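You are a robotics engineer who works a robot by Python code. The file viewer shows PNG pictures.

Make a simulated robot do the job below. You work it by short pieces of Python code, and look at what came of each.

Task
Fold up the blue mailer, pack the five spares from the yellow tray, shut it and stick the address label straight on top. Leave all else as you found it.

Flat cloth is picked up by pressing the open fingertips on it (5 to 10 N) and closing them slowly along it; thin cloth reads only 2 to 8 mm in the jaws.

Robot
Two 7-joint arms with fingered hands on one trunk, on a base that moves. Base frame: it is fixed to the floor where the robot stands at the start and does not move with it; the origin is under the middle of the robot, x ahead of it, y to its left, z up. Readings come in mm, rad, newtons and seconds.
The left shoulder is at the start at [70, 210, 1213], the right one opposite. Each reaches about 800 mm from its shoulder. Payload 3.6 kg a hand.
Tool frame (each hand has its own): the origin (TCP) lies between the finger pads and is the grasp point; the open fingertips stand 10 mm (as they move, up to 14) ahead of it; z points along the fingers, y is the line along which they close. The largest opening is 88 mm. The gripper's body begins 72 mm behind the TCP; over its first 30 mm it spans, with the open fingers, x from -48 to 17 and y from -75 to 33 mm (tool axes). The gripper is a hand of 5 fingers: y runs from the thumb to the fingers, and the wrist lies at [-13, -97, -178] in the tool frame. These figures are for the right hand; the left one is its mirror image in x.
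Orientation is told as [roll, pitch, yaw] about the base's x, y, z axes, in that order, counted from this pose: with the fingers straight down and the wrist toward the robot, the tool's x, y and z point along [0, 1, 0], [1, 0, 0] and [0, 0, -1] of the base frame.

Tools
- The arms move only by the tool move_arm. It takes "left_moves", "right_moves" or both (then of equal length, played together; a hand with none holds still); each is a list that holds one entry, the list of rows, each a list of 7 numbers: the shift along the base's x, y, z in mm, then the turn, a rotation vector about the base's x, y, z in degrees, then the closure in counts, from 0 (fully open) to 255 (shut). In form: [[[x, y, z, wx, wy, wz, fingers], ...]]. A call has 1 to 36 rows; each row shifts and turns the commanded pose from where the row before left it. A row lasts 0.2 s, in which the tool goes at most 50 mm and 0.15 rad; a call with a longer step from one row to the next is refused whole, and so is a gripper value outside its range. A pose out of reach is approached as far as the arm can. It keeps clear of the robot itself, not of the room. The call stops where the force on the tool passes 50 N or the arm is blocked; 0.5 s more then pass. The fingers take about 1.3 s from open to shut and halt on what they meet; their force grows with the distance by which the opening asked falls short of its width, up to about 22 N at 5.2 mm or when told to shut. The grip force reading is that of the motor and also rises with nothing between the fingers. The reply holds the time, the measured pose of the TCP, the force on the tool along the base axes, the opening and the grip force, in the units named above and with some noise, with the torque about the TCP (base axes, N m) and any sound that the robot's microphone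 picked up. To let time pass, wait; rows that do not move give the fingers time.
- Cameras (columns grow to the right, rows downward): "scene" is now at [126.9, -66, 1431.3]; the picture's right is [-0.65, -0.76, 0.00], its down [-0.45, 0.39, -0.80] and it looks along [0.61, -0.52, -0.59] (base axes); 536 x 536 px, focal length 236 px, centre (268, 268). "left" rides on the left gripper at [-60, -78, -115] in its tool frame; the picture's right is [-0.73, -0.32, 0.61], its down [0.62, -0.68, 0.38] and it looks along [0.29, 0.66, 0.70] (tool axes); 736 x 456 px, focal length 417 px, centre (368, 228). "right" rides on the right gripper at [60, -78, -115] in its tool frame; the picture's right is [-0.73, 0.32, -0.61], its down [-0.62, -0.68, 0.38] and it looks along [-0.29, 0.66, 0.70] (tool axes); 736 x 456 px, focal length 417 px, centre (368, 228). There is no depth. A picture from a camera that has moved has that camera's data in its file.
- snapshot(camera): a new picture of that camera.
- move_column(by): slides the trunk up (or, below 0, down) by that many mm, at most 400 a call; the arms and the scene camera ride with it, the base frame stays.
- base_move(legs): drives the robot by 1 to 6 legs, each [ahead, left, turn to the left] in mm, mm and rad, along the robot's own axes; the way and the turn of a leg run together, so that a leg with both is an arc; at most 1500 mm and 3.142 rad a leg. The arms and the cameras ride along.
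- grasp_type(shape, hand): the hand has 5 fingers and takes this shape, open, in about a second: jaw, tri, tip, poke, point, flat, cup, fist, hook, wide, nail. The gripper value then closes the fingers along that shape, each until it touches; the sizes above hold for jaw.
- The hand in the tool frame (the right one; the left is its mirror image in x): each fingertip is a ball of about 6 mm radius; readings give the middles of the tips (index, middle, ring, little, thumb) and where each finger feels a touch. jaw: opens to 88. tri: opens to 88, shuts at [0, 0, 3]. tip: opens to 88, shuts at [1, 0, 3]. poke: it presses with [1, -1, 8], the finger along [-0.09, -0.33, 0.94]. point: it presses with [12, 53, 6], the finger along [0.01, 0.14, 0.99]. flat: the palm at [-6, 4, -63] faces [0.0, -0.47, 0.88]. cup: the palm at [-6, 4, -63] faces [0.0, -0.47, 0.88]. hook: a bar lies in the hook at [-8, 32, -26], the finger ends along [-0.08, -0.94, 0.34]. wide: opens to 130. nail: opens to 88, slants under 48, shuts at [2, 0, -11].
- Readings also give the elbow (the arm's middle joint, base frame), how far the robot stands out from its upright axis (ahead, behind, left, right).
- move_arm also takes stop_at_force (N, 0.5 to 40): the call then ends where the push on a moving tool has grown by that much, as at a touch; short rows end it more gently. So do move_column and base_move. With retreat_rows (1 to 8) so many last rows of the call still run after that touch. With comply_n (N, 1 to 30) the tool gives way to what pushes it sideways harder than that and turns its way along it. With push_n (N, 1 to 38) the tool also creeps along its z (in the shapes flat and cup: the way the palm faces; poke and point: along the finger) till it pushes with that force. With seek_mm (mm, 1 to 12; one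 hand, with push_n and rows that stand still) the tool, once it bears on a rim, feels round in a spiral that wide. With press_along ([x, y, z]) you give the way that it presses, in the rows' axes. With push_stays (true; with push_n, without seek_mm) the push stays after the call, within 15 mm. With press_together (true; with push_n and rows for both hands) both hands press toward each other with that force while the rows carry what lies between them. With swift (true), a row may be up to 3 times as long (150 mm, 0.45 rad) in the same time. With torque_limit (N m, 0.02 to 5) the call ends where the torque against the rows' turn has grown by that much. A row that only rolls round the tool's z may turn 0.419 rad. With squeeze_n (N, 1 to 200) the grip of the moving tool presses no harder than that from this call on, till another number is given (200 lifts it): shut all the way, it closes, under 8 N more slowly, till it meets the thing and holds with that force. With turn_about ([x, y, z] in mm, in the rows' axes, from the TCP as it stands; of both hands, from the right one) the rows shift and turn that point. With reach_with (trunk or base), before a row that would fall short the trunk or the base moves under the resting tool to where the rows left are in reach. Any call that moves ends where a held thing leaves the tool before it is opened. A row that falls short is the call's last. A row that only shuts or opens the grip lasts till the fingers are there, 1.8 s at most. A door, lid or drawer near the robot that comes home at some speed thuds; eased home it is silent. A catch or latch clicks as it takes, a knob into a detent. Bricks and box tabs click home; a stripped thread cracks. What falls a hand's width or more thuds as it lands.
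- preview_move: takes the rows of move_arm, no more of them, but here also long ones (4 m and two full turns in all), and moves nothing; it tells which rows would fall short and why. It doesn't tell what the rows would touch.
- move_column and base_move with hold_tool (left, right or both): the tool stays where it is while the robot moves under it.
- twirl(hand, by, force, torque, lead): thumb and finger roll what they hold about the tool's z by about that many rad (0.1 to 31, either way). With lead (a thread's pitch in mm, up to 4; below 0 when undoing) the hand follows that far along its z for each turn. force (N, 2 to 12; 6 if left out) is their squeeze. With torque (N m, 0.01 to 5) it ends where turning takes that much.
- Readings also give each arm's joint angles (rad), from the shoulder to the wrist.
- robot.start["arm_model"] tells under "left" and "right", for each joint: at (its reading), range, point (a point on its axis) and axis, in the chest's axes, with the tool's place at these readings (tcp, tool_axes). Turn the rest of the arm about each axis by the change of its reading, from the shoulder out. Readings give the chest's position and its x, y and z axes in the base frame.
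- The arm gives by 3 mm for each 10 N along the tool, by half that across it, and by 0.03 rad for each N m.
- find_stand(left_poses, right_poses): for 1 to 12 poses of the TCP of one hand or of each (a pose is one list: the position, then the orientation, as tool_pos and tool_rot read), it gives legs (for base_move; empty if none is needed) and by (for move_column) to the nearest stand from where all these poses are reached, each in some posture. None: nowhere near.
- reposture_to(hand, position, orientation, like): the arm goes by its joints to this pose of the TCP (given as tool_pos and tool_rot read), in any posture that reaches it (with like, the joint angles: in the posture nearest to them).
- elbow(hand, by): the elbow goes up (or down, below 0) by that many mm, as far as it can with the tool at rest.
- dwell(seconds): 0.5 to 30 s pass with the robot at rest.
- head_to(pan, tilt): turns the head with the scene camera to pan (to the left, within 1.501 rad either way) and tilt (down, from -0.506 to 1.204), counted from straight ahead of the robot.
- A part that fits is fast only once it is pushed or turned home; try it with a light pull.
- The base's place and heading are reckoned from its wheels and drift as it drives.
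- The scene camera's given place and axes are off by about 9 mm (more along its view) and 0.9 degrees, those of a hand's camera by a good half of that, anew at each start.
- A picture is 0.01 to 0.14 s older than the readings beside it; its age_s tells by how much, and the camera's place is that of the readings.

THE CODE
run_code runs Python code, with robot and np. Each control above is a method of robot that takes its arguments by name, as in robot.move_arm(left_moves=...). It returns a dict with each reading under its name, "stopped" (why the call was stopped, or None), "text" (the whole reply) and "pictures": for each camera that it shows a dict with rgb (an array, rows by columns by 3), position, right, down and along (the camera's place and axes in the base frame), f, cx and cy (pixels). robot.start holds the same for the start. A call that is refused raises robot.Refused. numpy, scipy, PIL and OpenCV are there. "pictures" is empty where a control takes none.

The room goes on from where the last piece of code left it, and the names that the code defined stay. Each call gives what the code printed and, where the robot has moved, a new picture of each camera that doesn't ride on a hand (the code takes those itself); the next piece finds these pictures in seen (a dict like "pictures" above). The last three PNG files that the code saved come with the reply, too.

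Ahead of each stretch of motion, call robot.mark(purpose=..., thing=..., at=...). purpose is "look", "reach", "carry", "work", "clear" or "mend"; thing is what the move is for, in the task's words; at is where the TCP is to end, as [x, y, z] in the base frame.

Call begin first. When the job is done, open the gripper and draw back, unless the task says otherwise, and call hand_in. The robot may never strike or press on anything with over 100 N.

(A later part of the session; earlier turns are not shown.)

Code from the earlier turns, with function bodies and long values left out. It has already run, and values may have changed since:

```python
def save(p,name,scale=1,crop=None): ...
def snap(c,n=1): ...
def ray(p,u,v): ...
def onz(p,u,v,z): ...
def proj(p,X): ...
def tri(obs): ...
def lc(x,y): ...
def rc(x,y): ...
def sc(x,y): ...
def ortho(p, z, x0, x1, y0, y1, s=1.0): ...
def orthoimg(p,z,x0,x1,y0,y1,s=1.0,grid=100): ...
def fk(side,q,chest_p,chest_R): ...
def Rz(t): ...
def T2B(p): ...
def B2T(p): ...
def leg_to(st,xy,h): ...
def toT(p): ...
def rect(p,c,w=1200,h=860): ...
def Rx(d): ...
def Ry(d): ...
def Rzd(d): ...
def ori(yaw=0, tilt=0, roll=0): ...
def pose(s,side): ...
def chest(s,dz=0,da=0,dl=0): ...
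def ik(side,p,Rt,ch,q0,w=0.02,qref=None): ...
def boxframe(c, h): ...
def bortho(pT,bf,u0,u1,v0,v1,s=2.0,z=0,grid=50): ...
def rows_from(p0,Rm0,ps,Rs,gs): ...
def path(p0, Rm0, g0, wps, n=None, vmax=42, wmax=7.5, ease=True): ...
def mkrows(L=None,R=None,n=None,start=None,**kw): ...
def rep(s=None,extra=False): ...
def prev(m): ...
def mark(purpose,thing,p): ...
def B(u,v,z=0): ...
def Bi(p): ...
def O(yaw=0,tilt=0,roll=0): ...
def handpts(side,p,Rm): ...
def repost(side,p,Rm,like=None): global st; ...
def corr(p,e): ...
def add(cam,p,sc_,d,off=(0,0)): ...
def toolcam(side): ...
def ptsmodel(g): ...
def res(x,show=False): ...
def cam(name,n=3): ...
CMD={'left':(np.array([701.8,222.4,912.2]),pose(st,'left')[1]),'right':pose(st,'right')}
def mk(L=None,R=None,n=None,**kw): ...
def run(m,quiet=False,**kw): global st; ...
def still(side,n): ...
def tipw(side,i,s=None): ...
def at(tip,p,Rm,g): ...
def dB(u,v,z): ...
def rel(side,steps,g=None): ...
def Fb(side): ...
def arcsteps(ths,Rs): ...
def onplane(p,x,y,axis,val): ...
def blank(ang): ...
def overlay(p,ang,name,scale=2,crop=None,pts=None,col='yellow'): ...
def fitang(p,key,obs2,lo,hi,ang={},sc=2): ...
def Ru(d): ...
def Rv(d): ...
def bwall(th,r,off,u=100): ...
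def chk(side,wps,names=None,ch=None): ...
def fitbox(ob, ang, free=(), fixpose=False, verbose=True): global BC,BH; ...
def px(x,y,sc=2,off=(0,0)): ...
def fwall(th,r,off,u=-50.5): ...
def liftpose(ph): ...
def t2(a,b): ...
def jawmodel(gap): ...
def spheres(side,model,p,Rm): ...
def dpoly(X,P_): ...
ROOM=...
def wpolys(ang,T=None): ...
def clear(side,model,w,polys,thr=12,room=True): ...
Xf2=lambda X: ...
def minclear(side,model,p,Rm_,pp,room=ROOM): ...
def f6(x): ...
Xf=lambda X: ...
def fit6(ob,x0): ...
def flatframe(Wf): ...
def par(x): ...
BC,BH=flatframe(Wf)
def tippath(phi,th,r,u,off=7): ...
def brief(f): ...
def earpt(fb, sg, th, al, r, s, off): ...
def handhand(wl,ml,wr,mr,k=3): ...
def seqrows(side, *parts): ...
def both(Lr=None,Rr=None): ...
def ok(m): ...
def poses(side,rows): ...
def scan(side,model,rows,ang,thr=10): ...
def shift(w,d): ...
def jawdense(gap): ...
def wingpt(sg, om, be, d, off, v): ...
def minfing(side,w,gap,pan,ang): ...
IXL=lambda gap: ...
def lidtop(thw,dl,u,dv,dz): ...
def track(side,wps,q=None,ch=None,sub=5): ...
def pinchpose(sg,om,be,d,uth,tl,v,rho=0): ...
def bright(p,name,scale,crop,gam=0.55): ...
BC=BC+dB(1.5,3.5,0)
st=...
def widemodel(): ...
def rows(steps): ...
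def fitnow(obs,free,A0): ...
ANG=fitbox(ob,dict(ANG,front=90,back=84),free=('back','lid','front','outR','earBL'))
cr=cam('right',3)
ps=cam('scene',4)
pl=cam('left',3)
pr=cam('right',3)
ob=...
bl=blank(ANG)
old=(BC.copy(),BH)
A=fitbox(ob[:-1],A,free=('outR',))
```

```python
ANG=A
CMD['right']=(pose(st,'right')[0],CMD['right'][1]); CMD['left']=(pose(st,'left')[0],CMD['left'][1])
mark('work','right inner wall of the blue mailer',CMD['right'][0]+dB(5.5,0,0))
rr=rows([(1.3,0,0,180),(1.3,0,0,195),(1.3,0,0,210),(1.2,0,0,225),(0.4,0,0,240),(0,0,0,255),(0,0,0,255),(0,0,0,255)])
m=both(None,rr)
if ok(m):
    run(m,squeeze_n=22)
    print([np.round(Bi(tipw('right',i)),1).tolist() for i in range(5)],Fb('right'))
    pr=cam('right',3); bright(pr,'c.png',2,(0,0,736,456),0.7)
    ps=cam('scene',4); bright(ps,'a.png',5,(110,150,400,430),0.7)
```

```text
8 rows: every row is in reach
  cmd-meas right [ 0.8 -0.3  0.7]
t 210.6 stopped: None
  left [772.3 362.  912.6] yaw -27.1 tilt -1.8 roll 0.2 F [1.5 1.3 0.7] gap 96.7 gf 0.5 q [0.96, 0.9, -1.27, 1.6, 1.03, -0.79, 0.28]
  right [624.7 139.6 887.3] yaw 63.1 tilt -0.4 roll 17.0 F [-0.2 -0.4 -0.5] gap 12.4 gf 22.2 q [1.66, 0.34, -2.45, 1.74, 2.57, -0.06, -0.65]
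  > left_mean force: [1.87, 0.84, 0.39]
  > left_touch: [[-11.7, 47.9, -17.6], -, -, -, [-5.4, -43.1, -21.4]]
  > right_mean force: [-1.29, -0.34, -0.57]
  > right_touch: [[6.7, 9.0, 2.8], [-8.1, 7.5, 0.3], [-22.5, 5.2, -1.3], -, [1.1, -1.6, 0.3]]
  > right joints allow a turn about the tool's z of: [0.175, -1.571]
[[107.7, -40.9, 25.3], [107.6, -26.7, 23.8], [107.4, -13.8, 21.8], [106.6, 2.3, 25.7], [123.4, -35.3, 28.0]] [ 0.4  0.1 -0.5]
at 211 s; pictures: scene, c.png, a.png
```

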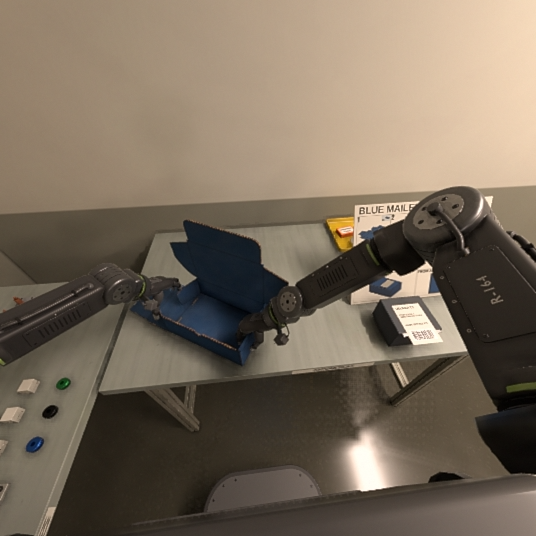

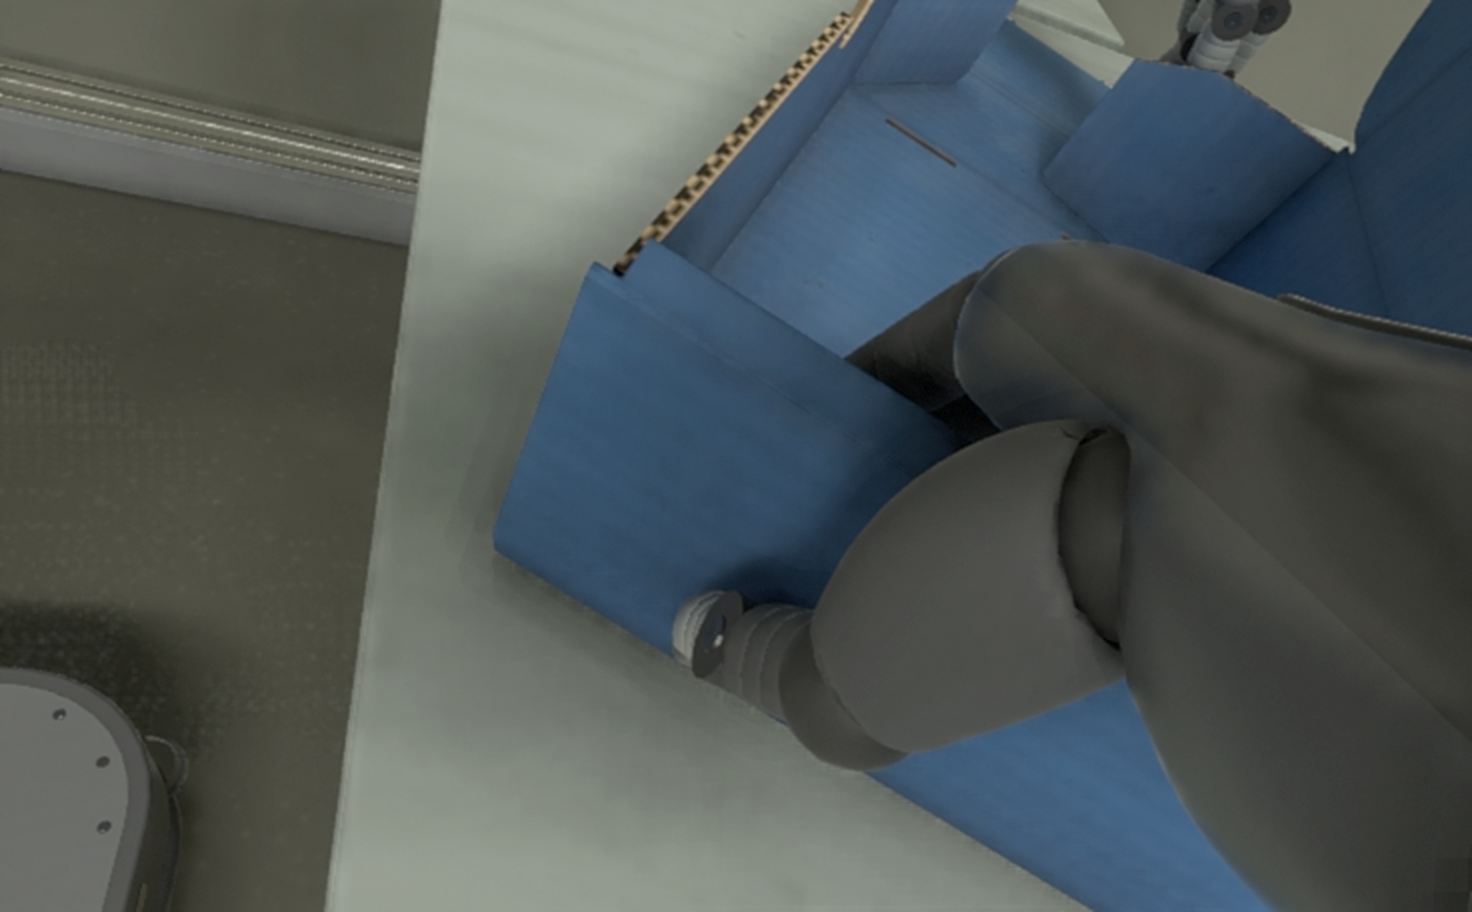

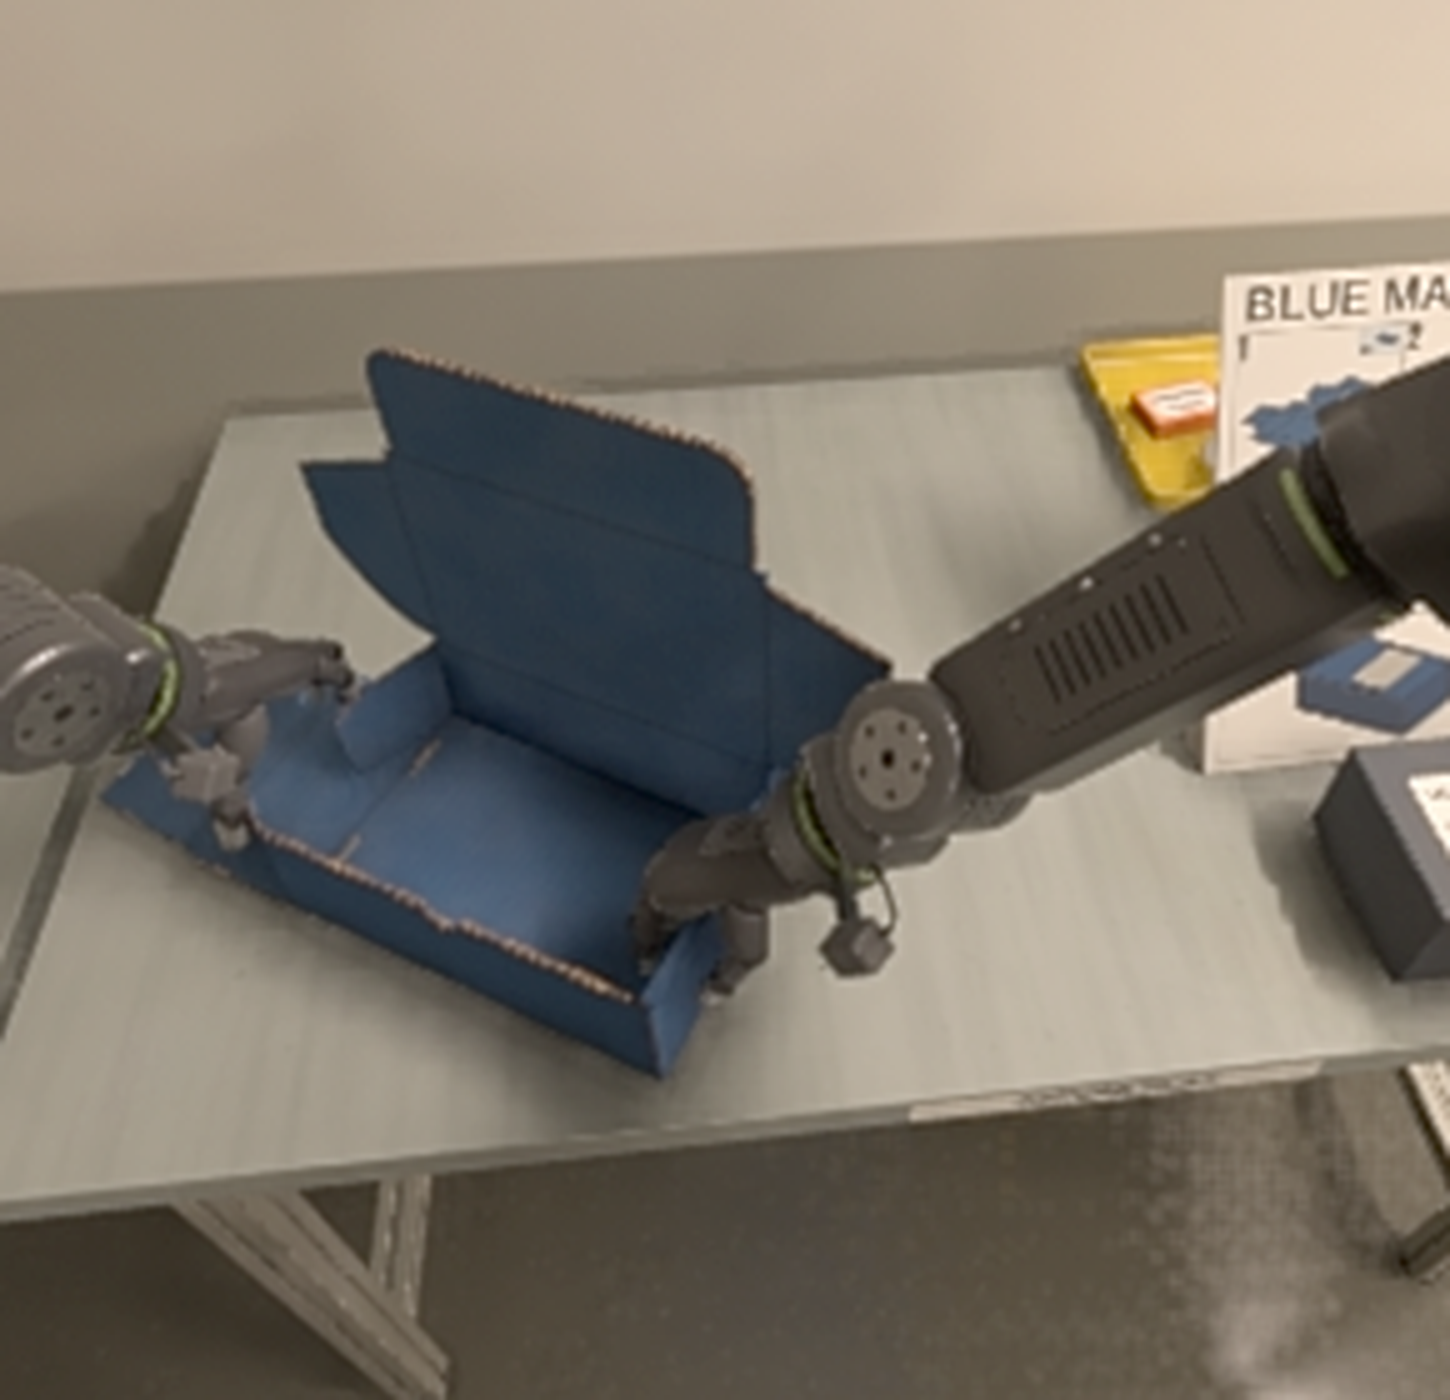

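```python
pl=cam('left',3); bright(pl,'b.png',2,(0,0,736,456),0.7)
bright(pr,'c.png',8,(270,100,400,190),0.6)
```

```text
at 211 s; pictures: b.png, c.png
```

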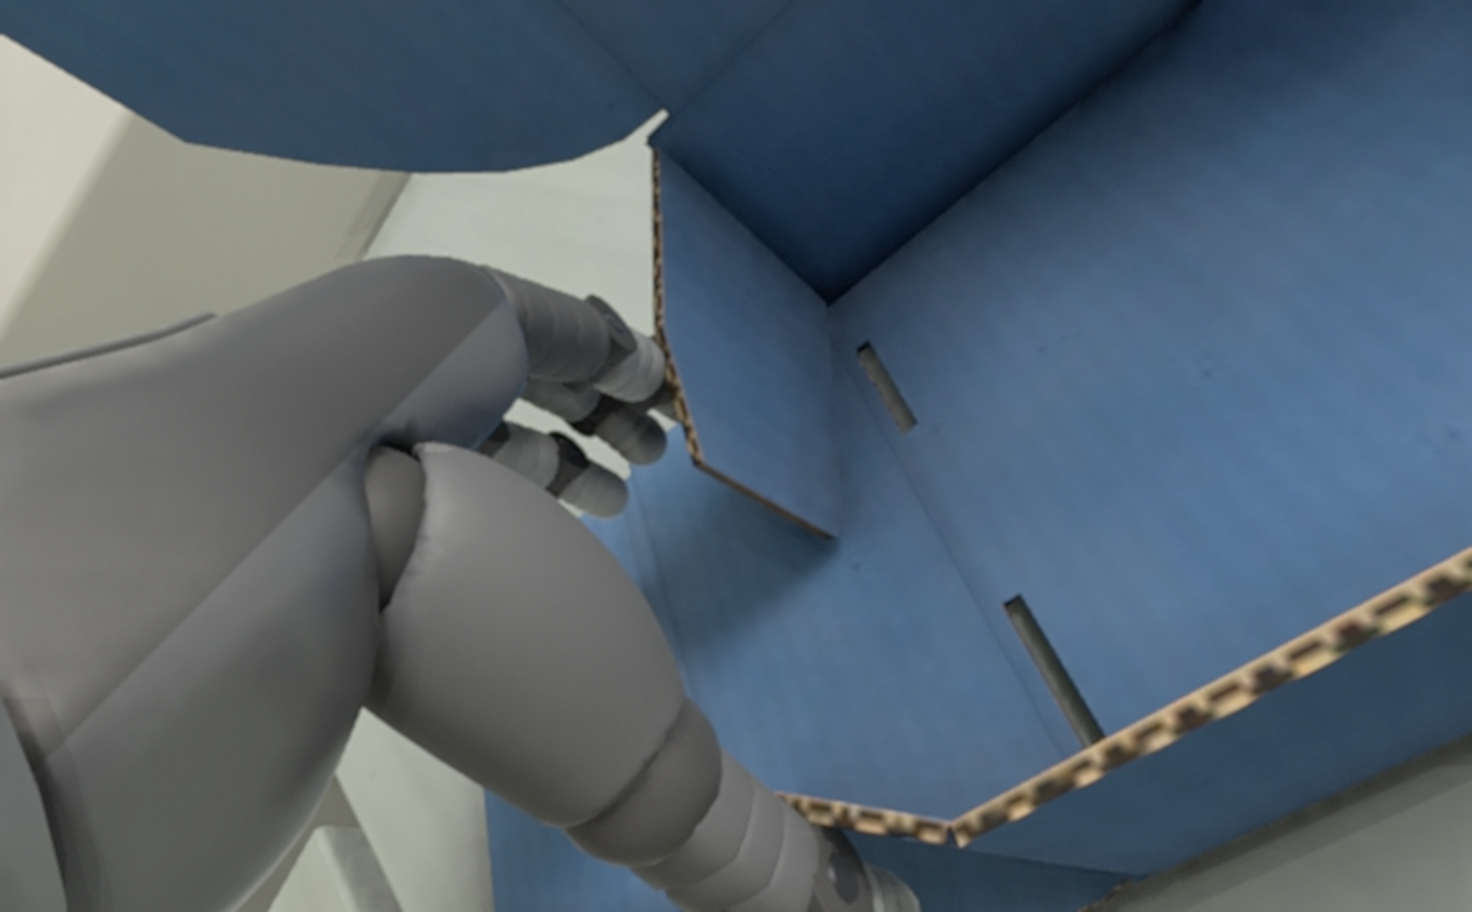

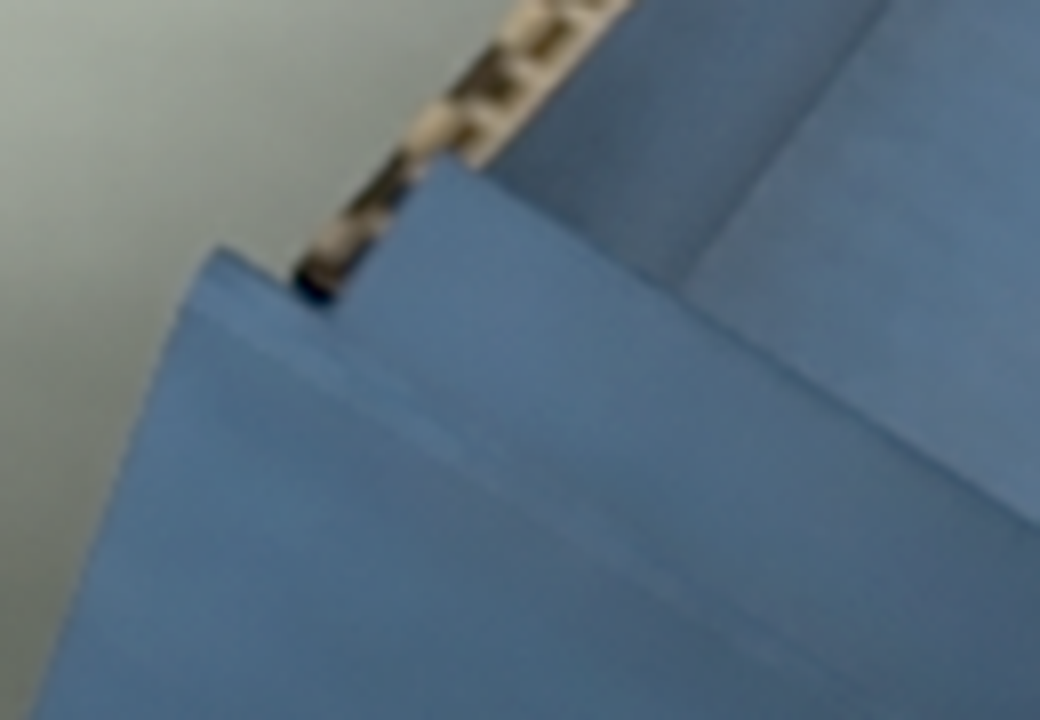

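```python
ob=[(pl,(-116.5,75,2),px(829,303)),(pl,(-114.1,54,2),px(862,345)),(pl,(-114.1,27.5,2),px(910,430)),(pl,(-114.1,-27.5,2),px(1013,599)),
    (pr,(120,-77,0),px(495,548)),(pr,(-116.5,-75,2),px(853,85)),(pr,(-114.1,-54,2),px(887,119)),(pr,(-114.1,-27.5,2),px(955,163)),
    (pr,('outR',3),px(594,266)),(pl,('front',8),px(956,830))]
print(blank(ANG)['front'][8])
A=fitbox(ob,ANG,free=('outR','front'))
c,M=boxframe(BC,BH); print('cam',Bi(pr['position']))
for nm,(x,y) in dict(top=(220,250),sh=(185,305),start=(330,310),far=(445,155),far2=(1040,530),sh2=(860,700)).items():
    u_,v_=px(x,y,8,(270,100))
    print(nm,[np.round(onplane(pr,u_,v_,0,uu),1).tolist() for uu in (113,115,118,120)])
print([np.round(Bi(tipw('right',i)),1).tolist() for i in range(5)])
overlay(pr,A,'c.png',2)
```

```text
[-117.  -76.   76.]
BC [716.1 226.5 860. ] BH -31.3 {'front': 91.1, 'back': 89, 'earBR': 90, 'earFR': 90, 'outR': 90.4, 'inR': 160, 'lid': 0.2, 'earBL': 52.3, 'earFL': 45} res [ 0.1  0.3  1.   1.2 -2.6 -6.   0.1  3.8  1.7 -2.5 -0.8  6.1  4.5  5.2 -0.5  1.9 -0.2 -0.2  0.7 -0.3]
cam [199.6 -51.9 153.5]
top [[113.0, -78.7, 72.4], [115.0, -78.1, 74.3], [118.0, -77.1, 77.1], [120.0, -76.5, 79.0]]
sh [[113.0, -79.2, 69.3], [115.0, -78.6, 71.2], [118.0, -77.7, 74.1], [120.0, -77.0, 76.1]]
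start [[113.0, -74.3, 72.8], [115.0, -73.8, 74.7], [118.0, -73.0, 77.5], [120.0, -72.5, 79.3]]
far [[113.0, -72.5, 81.5], [115.0, -72.0, 83.1], [118.0, -71.3, 85.6], [120.0, -70.8, 87.3]]
far2 [[113.0, -49.2, 81.4], [115.0, -49.3, 83.1], [118.0, -49.4, 85.6], [120.0, -49.4, 87.3]]
sh2 [[113.0, -51.3, 70.4], [115.0, -51.3, 72.3], [118.0, -51.3, 75.2], [120.0, -51.3, 77.1]]
[[111.2, -39.9, 25.3], [110.5, -25.6, 23.8], [109.7, -12.8, 21.8], [108.2, 3.2, 25.7], [126.7, -33.5, 28.0]]
at 211 s; pictures: c.png
```

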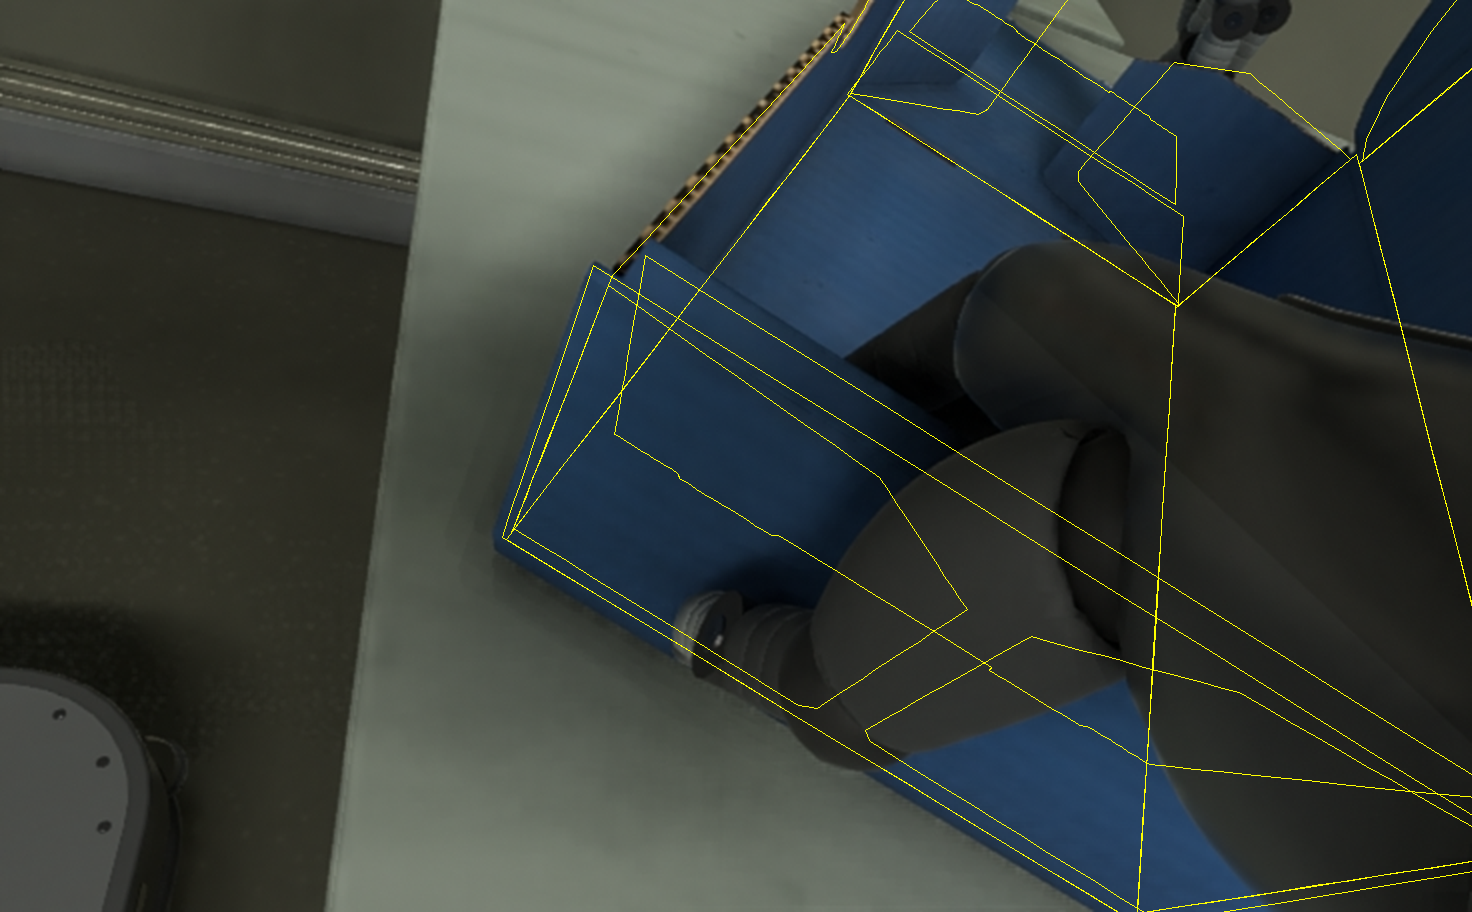

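```python
ANG=A
mark('work','right inner wall of the blue mailer',CMD['right'][0]+dB(0,0,-12))
rr=rows([(0,0,-2,255)]*10)
m=both(None,rr)
if ok(m):
    run(m,squeeze_n=8,stop_at_force=32)
    print([np.round(Bi(tipw('right',i)),1).tolist() for i in range(5)],Fb('right'),st['right_wrist_torque'])
    pr=cam('right',3); bright(pr,'c.png',2,(0,0,736,456),0.7)
```

```text
10 rows: every row is in reach
  cmd-meas right [ -1.3  -0.2 -10.6]
t 212.9 stopped: None
  left [770.7 362.1 914.4] yaw -27.1 tilt -1.8 roll 0.1 F [1.  0.2 0.4] gap 96.7 gf 0.3 q [0.96, 0.9, -1.28, 1.59, 1.03, -0.79, 0.28]
  right [626.8 139.5 878.6] yaw 63.2 tilt -0.3 roll 14.8 F [-3.3  0.2 27.4] gap 14.0 gf 8.1 q [1.64, 0.32, -2.45, 1.71, 2.33, -0.04, -0.44]
  > left_touch: [[-11.8, 47.9, -17.4], -, -, -, [-4.4, -42.9, -18.8]]
  > right_touch: [[5.2, 6.0, 2.8], -, -, -, [1.8, -3.9, 1.0]]
  > right joints allow a turn about the tool's z of: [0.175, -1.396]
  > heard: click, click
[[110.7, -36.4, 18.2], [107.1, -23.7, 14.9], [109.4, -9.8, 14.1], [107.0, 5.0, 18.4], [128.7, -32.4, 18.5]] [ 1.5 -2.9 27.4] [-1.13, -0.6, 0.2]
at 213 s; pictures: scene, c.png
```

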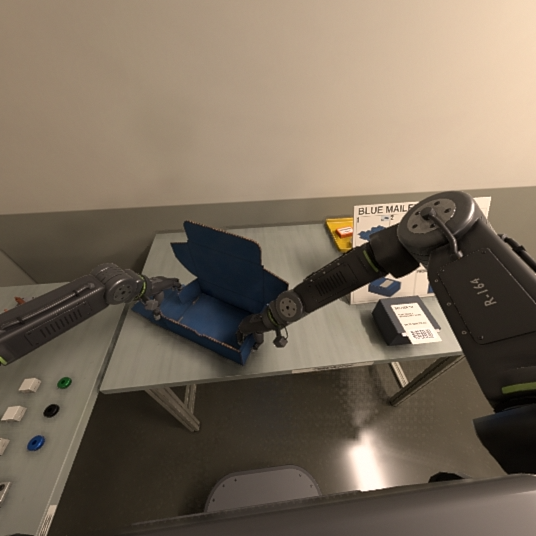

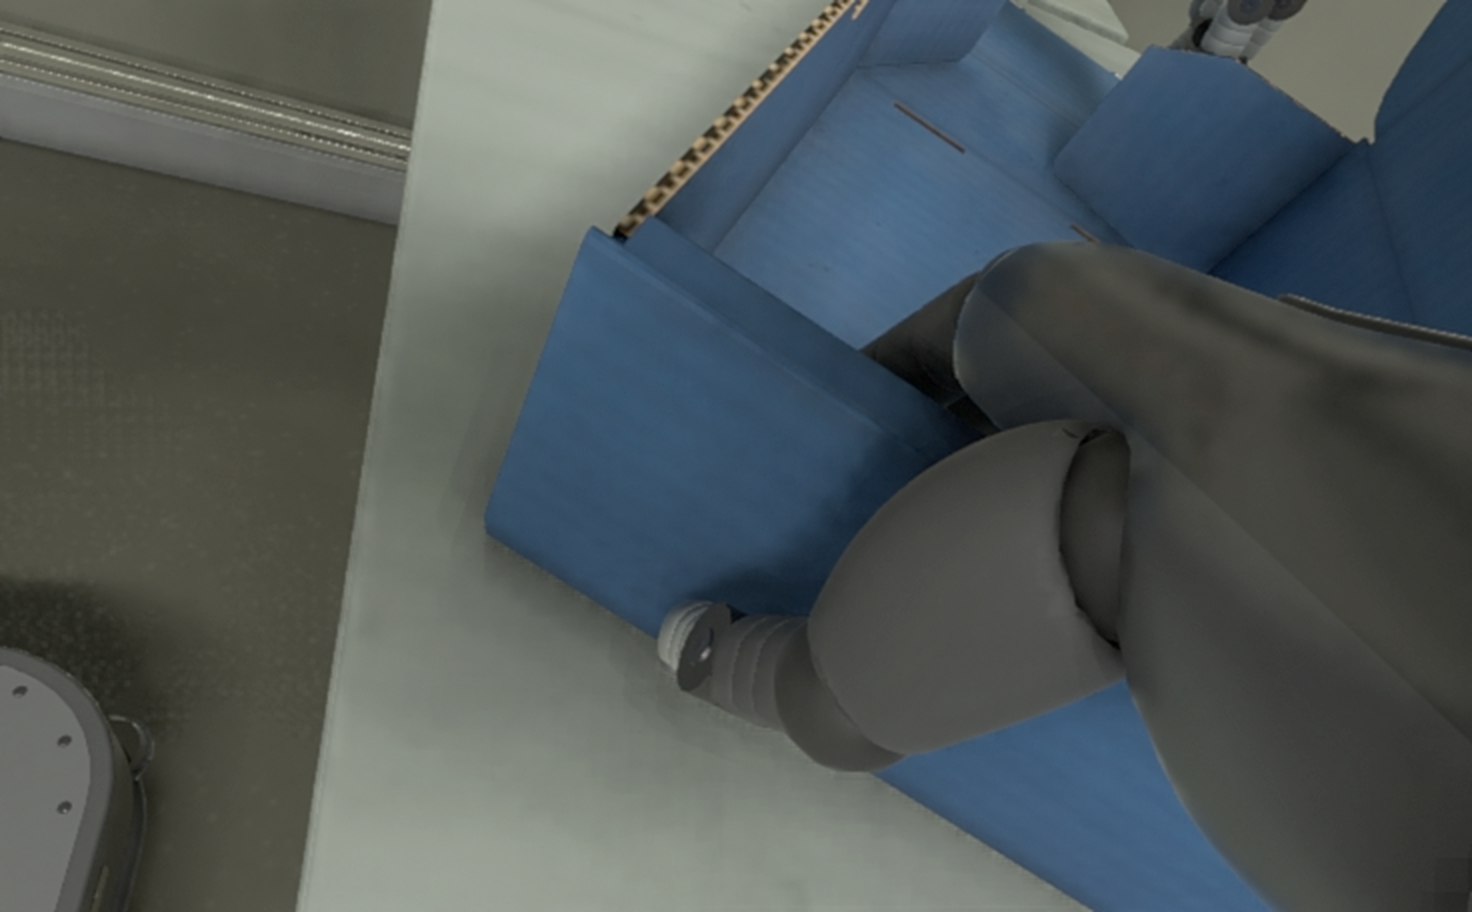

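```python
pl=cam('left',3)
ANG.update(outR=90,inR=180)
print([np.round(Bi(tipw('left',i)),1).tolist() for i in range(5)], st['left_fingertips'])
print(ROOM)
overlay(pl,ANG,'b.png',2)
```

```text
[[-142.6, 29.6, 52.3], [-156.6, 29.5, 51.6], [-170.9, 23.1, 53.1], [-183.3, 21.2, 68.7], [-139.4, -76.8, 55.9]] [[-5.5, 53.0, 0.5], [8.5, 53.9, 1.1], [23.2, 48.5, -0.2], [35.7, 47.1, -15.7], [-1.0, -53.4, 0.2]]
{'table': array([[ 560.,  505.,  860.],
       [ 560., -645.,  860.],
       [1175., -645.,  860.],
       [1175.,  505.,  860.]]), 'tablefront': array([[ 560.,  505.,  860.],
       [ 560., -645.,  860.],
       [ 560., -645.,  830.],
       [ 560.,  505.,  830.]]), 'card': array([[ 736., -178.,  860.],
       [ 745., -608.,  860.],
       [ 903., -608., 1120.],
       [ 899., -180., 1120.]]), 'cardfoot': array([[ 736., -178.,  860.],
       [ 928., -176.,  860.],
       [ 899., -180., 1120.]]), 'disp': array([[ 566., -235.,  934.],
       [ 566., -352.,  934.],
       [ 704., -352.,  934.],
       [ 704., -235.,  934.]]), 'dispside': array([[ 599., -235.,  934.],
       [ 704., -235.,  934.],
       [ 704., -235.,  860.],
       [ 599., -235.,  860.]])}
at 213 s; pictures: b.png
```

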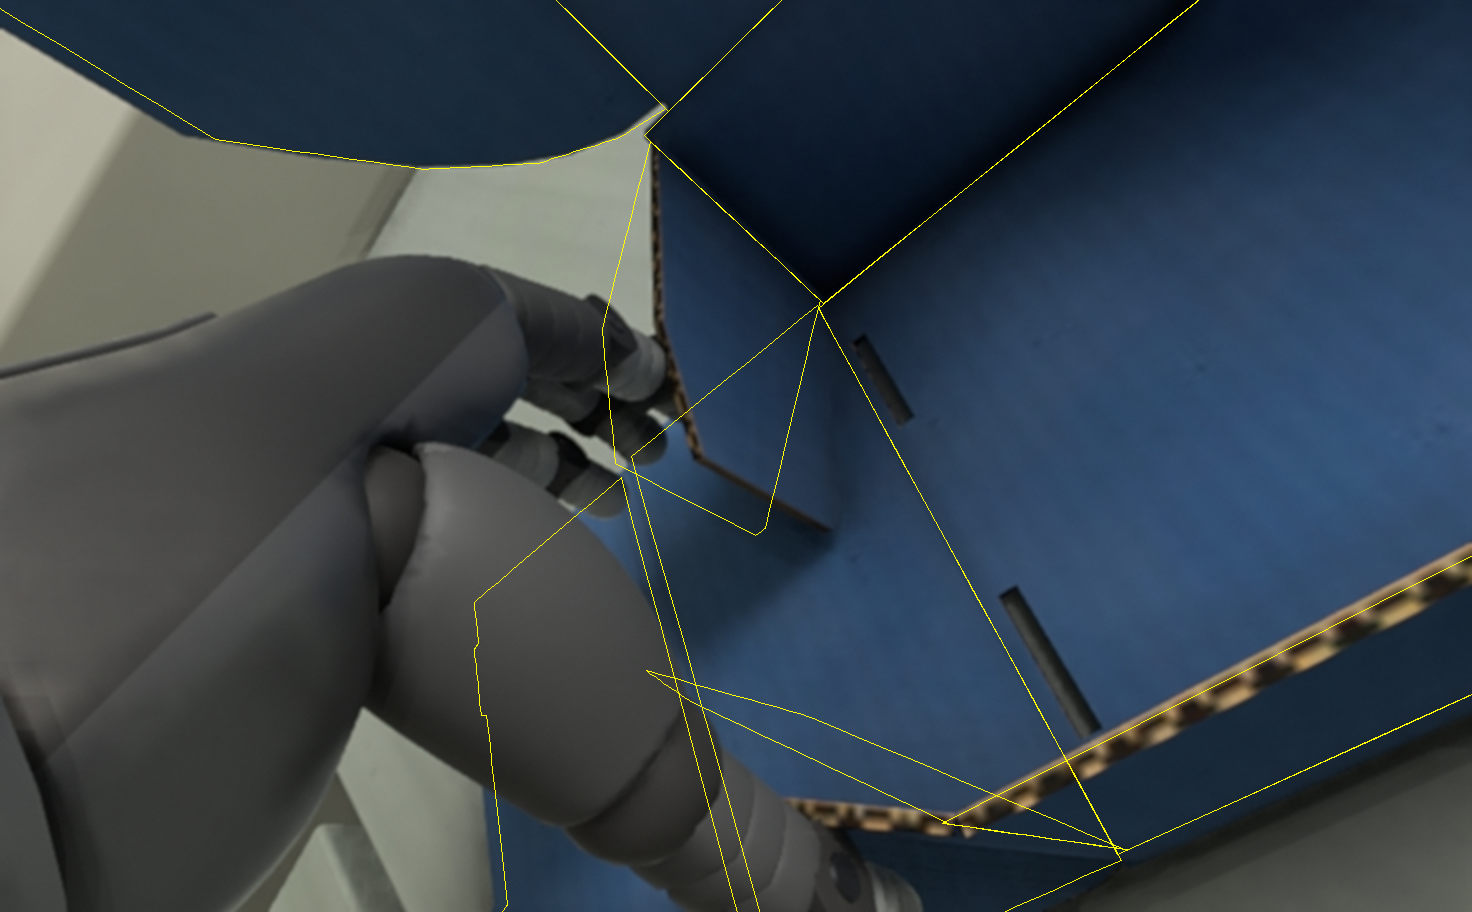

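```python
pr=cam('right',3)
ob=[(pl,(-116.5,75,2),px(824,299)),(pl,(-114.1,54,2),px(858,338)),(pl,(-114.1,27.5,2),px(906,421)),(pl,(-114.1,-27.5,2),px(1008,591)),
    (pr,(120,-77,0),px(486,530)),(pr,(-116.5,-75,2),px(859,67)),(pr,(-114.1,-54,2),px(895,104)),(pr,(-114.1,-27.5,2),px(964,151)),
    (pr,('outR',3),px(590,230)),(pl,('front',8),px(962,826))]
ANG=fitbox(ob,ANG,free=('front',))
CMD['left']=(pose(st,'left')[0],CMD['left'][1]); print(Bi(CMD['left'][0]))
Rl=O(0,0)
wps=[(B(-141,-8,53),Rl,62),(B(-128,-1,52),Rl,62),(B(-105,0,52),Rl,62),(B(-82,-1,52),Rl,62)]
Lr=seqrows('left',(wps,dict(n=9)),1)
# right hand eases its press at the same time
Rr=rows([(0,0,1.2,255)]*4)
m=both(Lr,Rr)
A=dict(ANG); [A.pop(k) for k in ('earBL','earFL')]
scan('left',widemodel(),Lr,A,thr=6)
if ok(m):
    mark('work','left ears of the blue mailer',wps[-1][0])
    run(m)
    print([np.round(Bi(tipw('left',i)),1).tolist() for i in range(5)],Fb('left'))
    pl=cam('left',3); pr=cam('right',3); ps=cam('scene',4)
    A=dict(ANG,earBL=158,earFL=158)
    overlay(pl,A,'b.png',2); overlay(pr,A,'c.png',2); bright(ps,'a.png',5,(110,150,400,430),0.7)
```

```text
BC [715.7 224.5 860. ] BH -31.1 {'front': 89.9, 'back': 89, 'earBR': 90, 'earFR': 90, 'outR': 90, 'inR': 180, 'lid': 0.2, 'earBL': 52.3, 'earFL': 45} res [ 2.5 -0.6  3.   1.5 -0.7 -5.1  2.7  3.2  2.4 -4.3 -0.9  4.9  3.3  3.7 -2.2  0.3  9.  -5.   0.6 -0.2]
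[-146.3  -24.1   54.4]
l 0 [-147.  -19.   54.] [(2, 'thd', 'earFL'), (4, 'thIP', 'earFL')]
l 1 [-145.  -12.   53.] [(-5, 'thd', 'earFL'), (-1, 'th', 'earFL'), (2, 'thIP', 'earFL')]
l 2 [-139.   -7.   53.] [(-6, 'th', 'earFL'), (-3, 'thd', 'earFL'), (3, 'thIP', 'earFL')]
l 3 [-128.   -1.   52.] [(-1, 'th', 'earFL'), (2, 'td1', 'earBL'), (2, 'thd', 'earFL'), (2, 'tip1', 'earBL'), (3, 'dip1', 'dustL')]
l 4 [-118.    1.   52.] [(0, 'tip1', 'back'), (1, 'dip1', 'dustL'), (1, 'td1', 'back'), (1, 'td1', 'earBL'), (1, 'td2', 'earBL')]
l 5 [-107.    0.   52.] [(0, 'th', 'front'), (1, 'dip1', 'lid'), (1, 'td1', 'back'), (1, 'tip1', 'back'), (2, 'dip1', 'back')]
l 6 [-96.  -0.  52.] [(0, 'th', 'front'), (1, 'td1', 'back'), (1, 'tip1', 'back'), (2, 'dip1', 'back'), (2, 'dip1', 'lid')]
l 7 [-87.  -1.  52.] [(-1, 'th', 'front'), (2, 'dip1', 'lid'), (2, 'dip2', 'lid'), (2, 'td1', 'back'), (2, 'td2', 'back')]
l 8 [-82.  -1.  52.] [(-1, 'th', 'front'), (2, 'dip1', 'lid'), (2, 'td1', 'back'), (2, 'thd', 'front'), (2, 'tip1', 'back')]
l 9 [-82.  -1.  52.] [(-1, 'th', 'front'), (2, 'dip1', 'lid'), (2, 'td1', 'back'), (2, 'thd', 'front'), (2, 'tip1', 'back')]
10 rows: every row is in reach
  cmd-meas left [-0.4  0.5  1.2]
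  cmd-meas right [-0.1  0.1  4.5]
t 215.3 stopped: None
  left [757.7 294.6 910.8] yaw -31.2 tilt 0.1 roll 0.3 F [ 1.6  0.4 -0.5] gap 98.6 gf 1.8 q [0.93, 0.81, -1.27, 1.68, 0.88, -0.83, 0.39]
  right [627.  139.5 878.9] yaw 62.9 tilt -0.2 roll 15.0 F [-1.3  0.2 18.8] gap 13.9 gf 7.9 q [1.64, 0.33, -2.45, 1.72, 2.33, -0.04, -0.44]
  > left_touch: [[-8.0, 58.3, -1.9], -, -, -, [-2.6, -57.3, -0.9]]
  > right_touch: [[4.8, 6.3, 3.4], -, -, -, [2.1, -3.2, 0.5]]
  > left joints allow a turn about the tool's z of: [1.571, -0.873]
  > right joints allow a turn about the tool's z of: [0.175, -1.396]
[[-76.3, 52.1, 50.7], [-90.2, 53.6, 49.9], [-104.8, 54.4, 54.1], [-117.7, 52.2, 70.3], [-82.6, -50.8, 51.2]] [-1.1  1.2 -0.5]
at 216 s; pictures: scene, b.png, c.png, a.png
```

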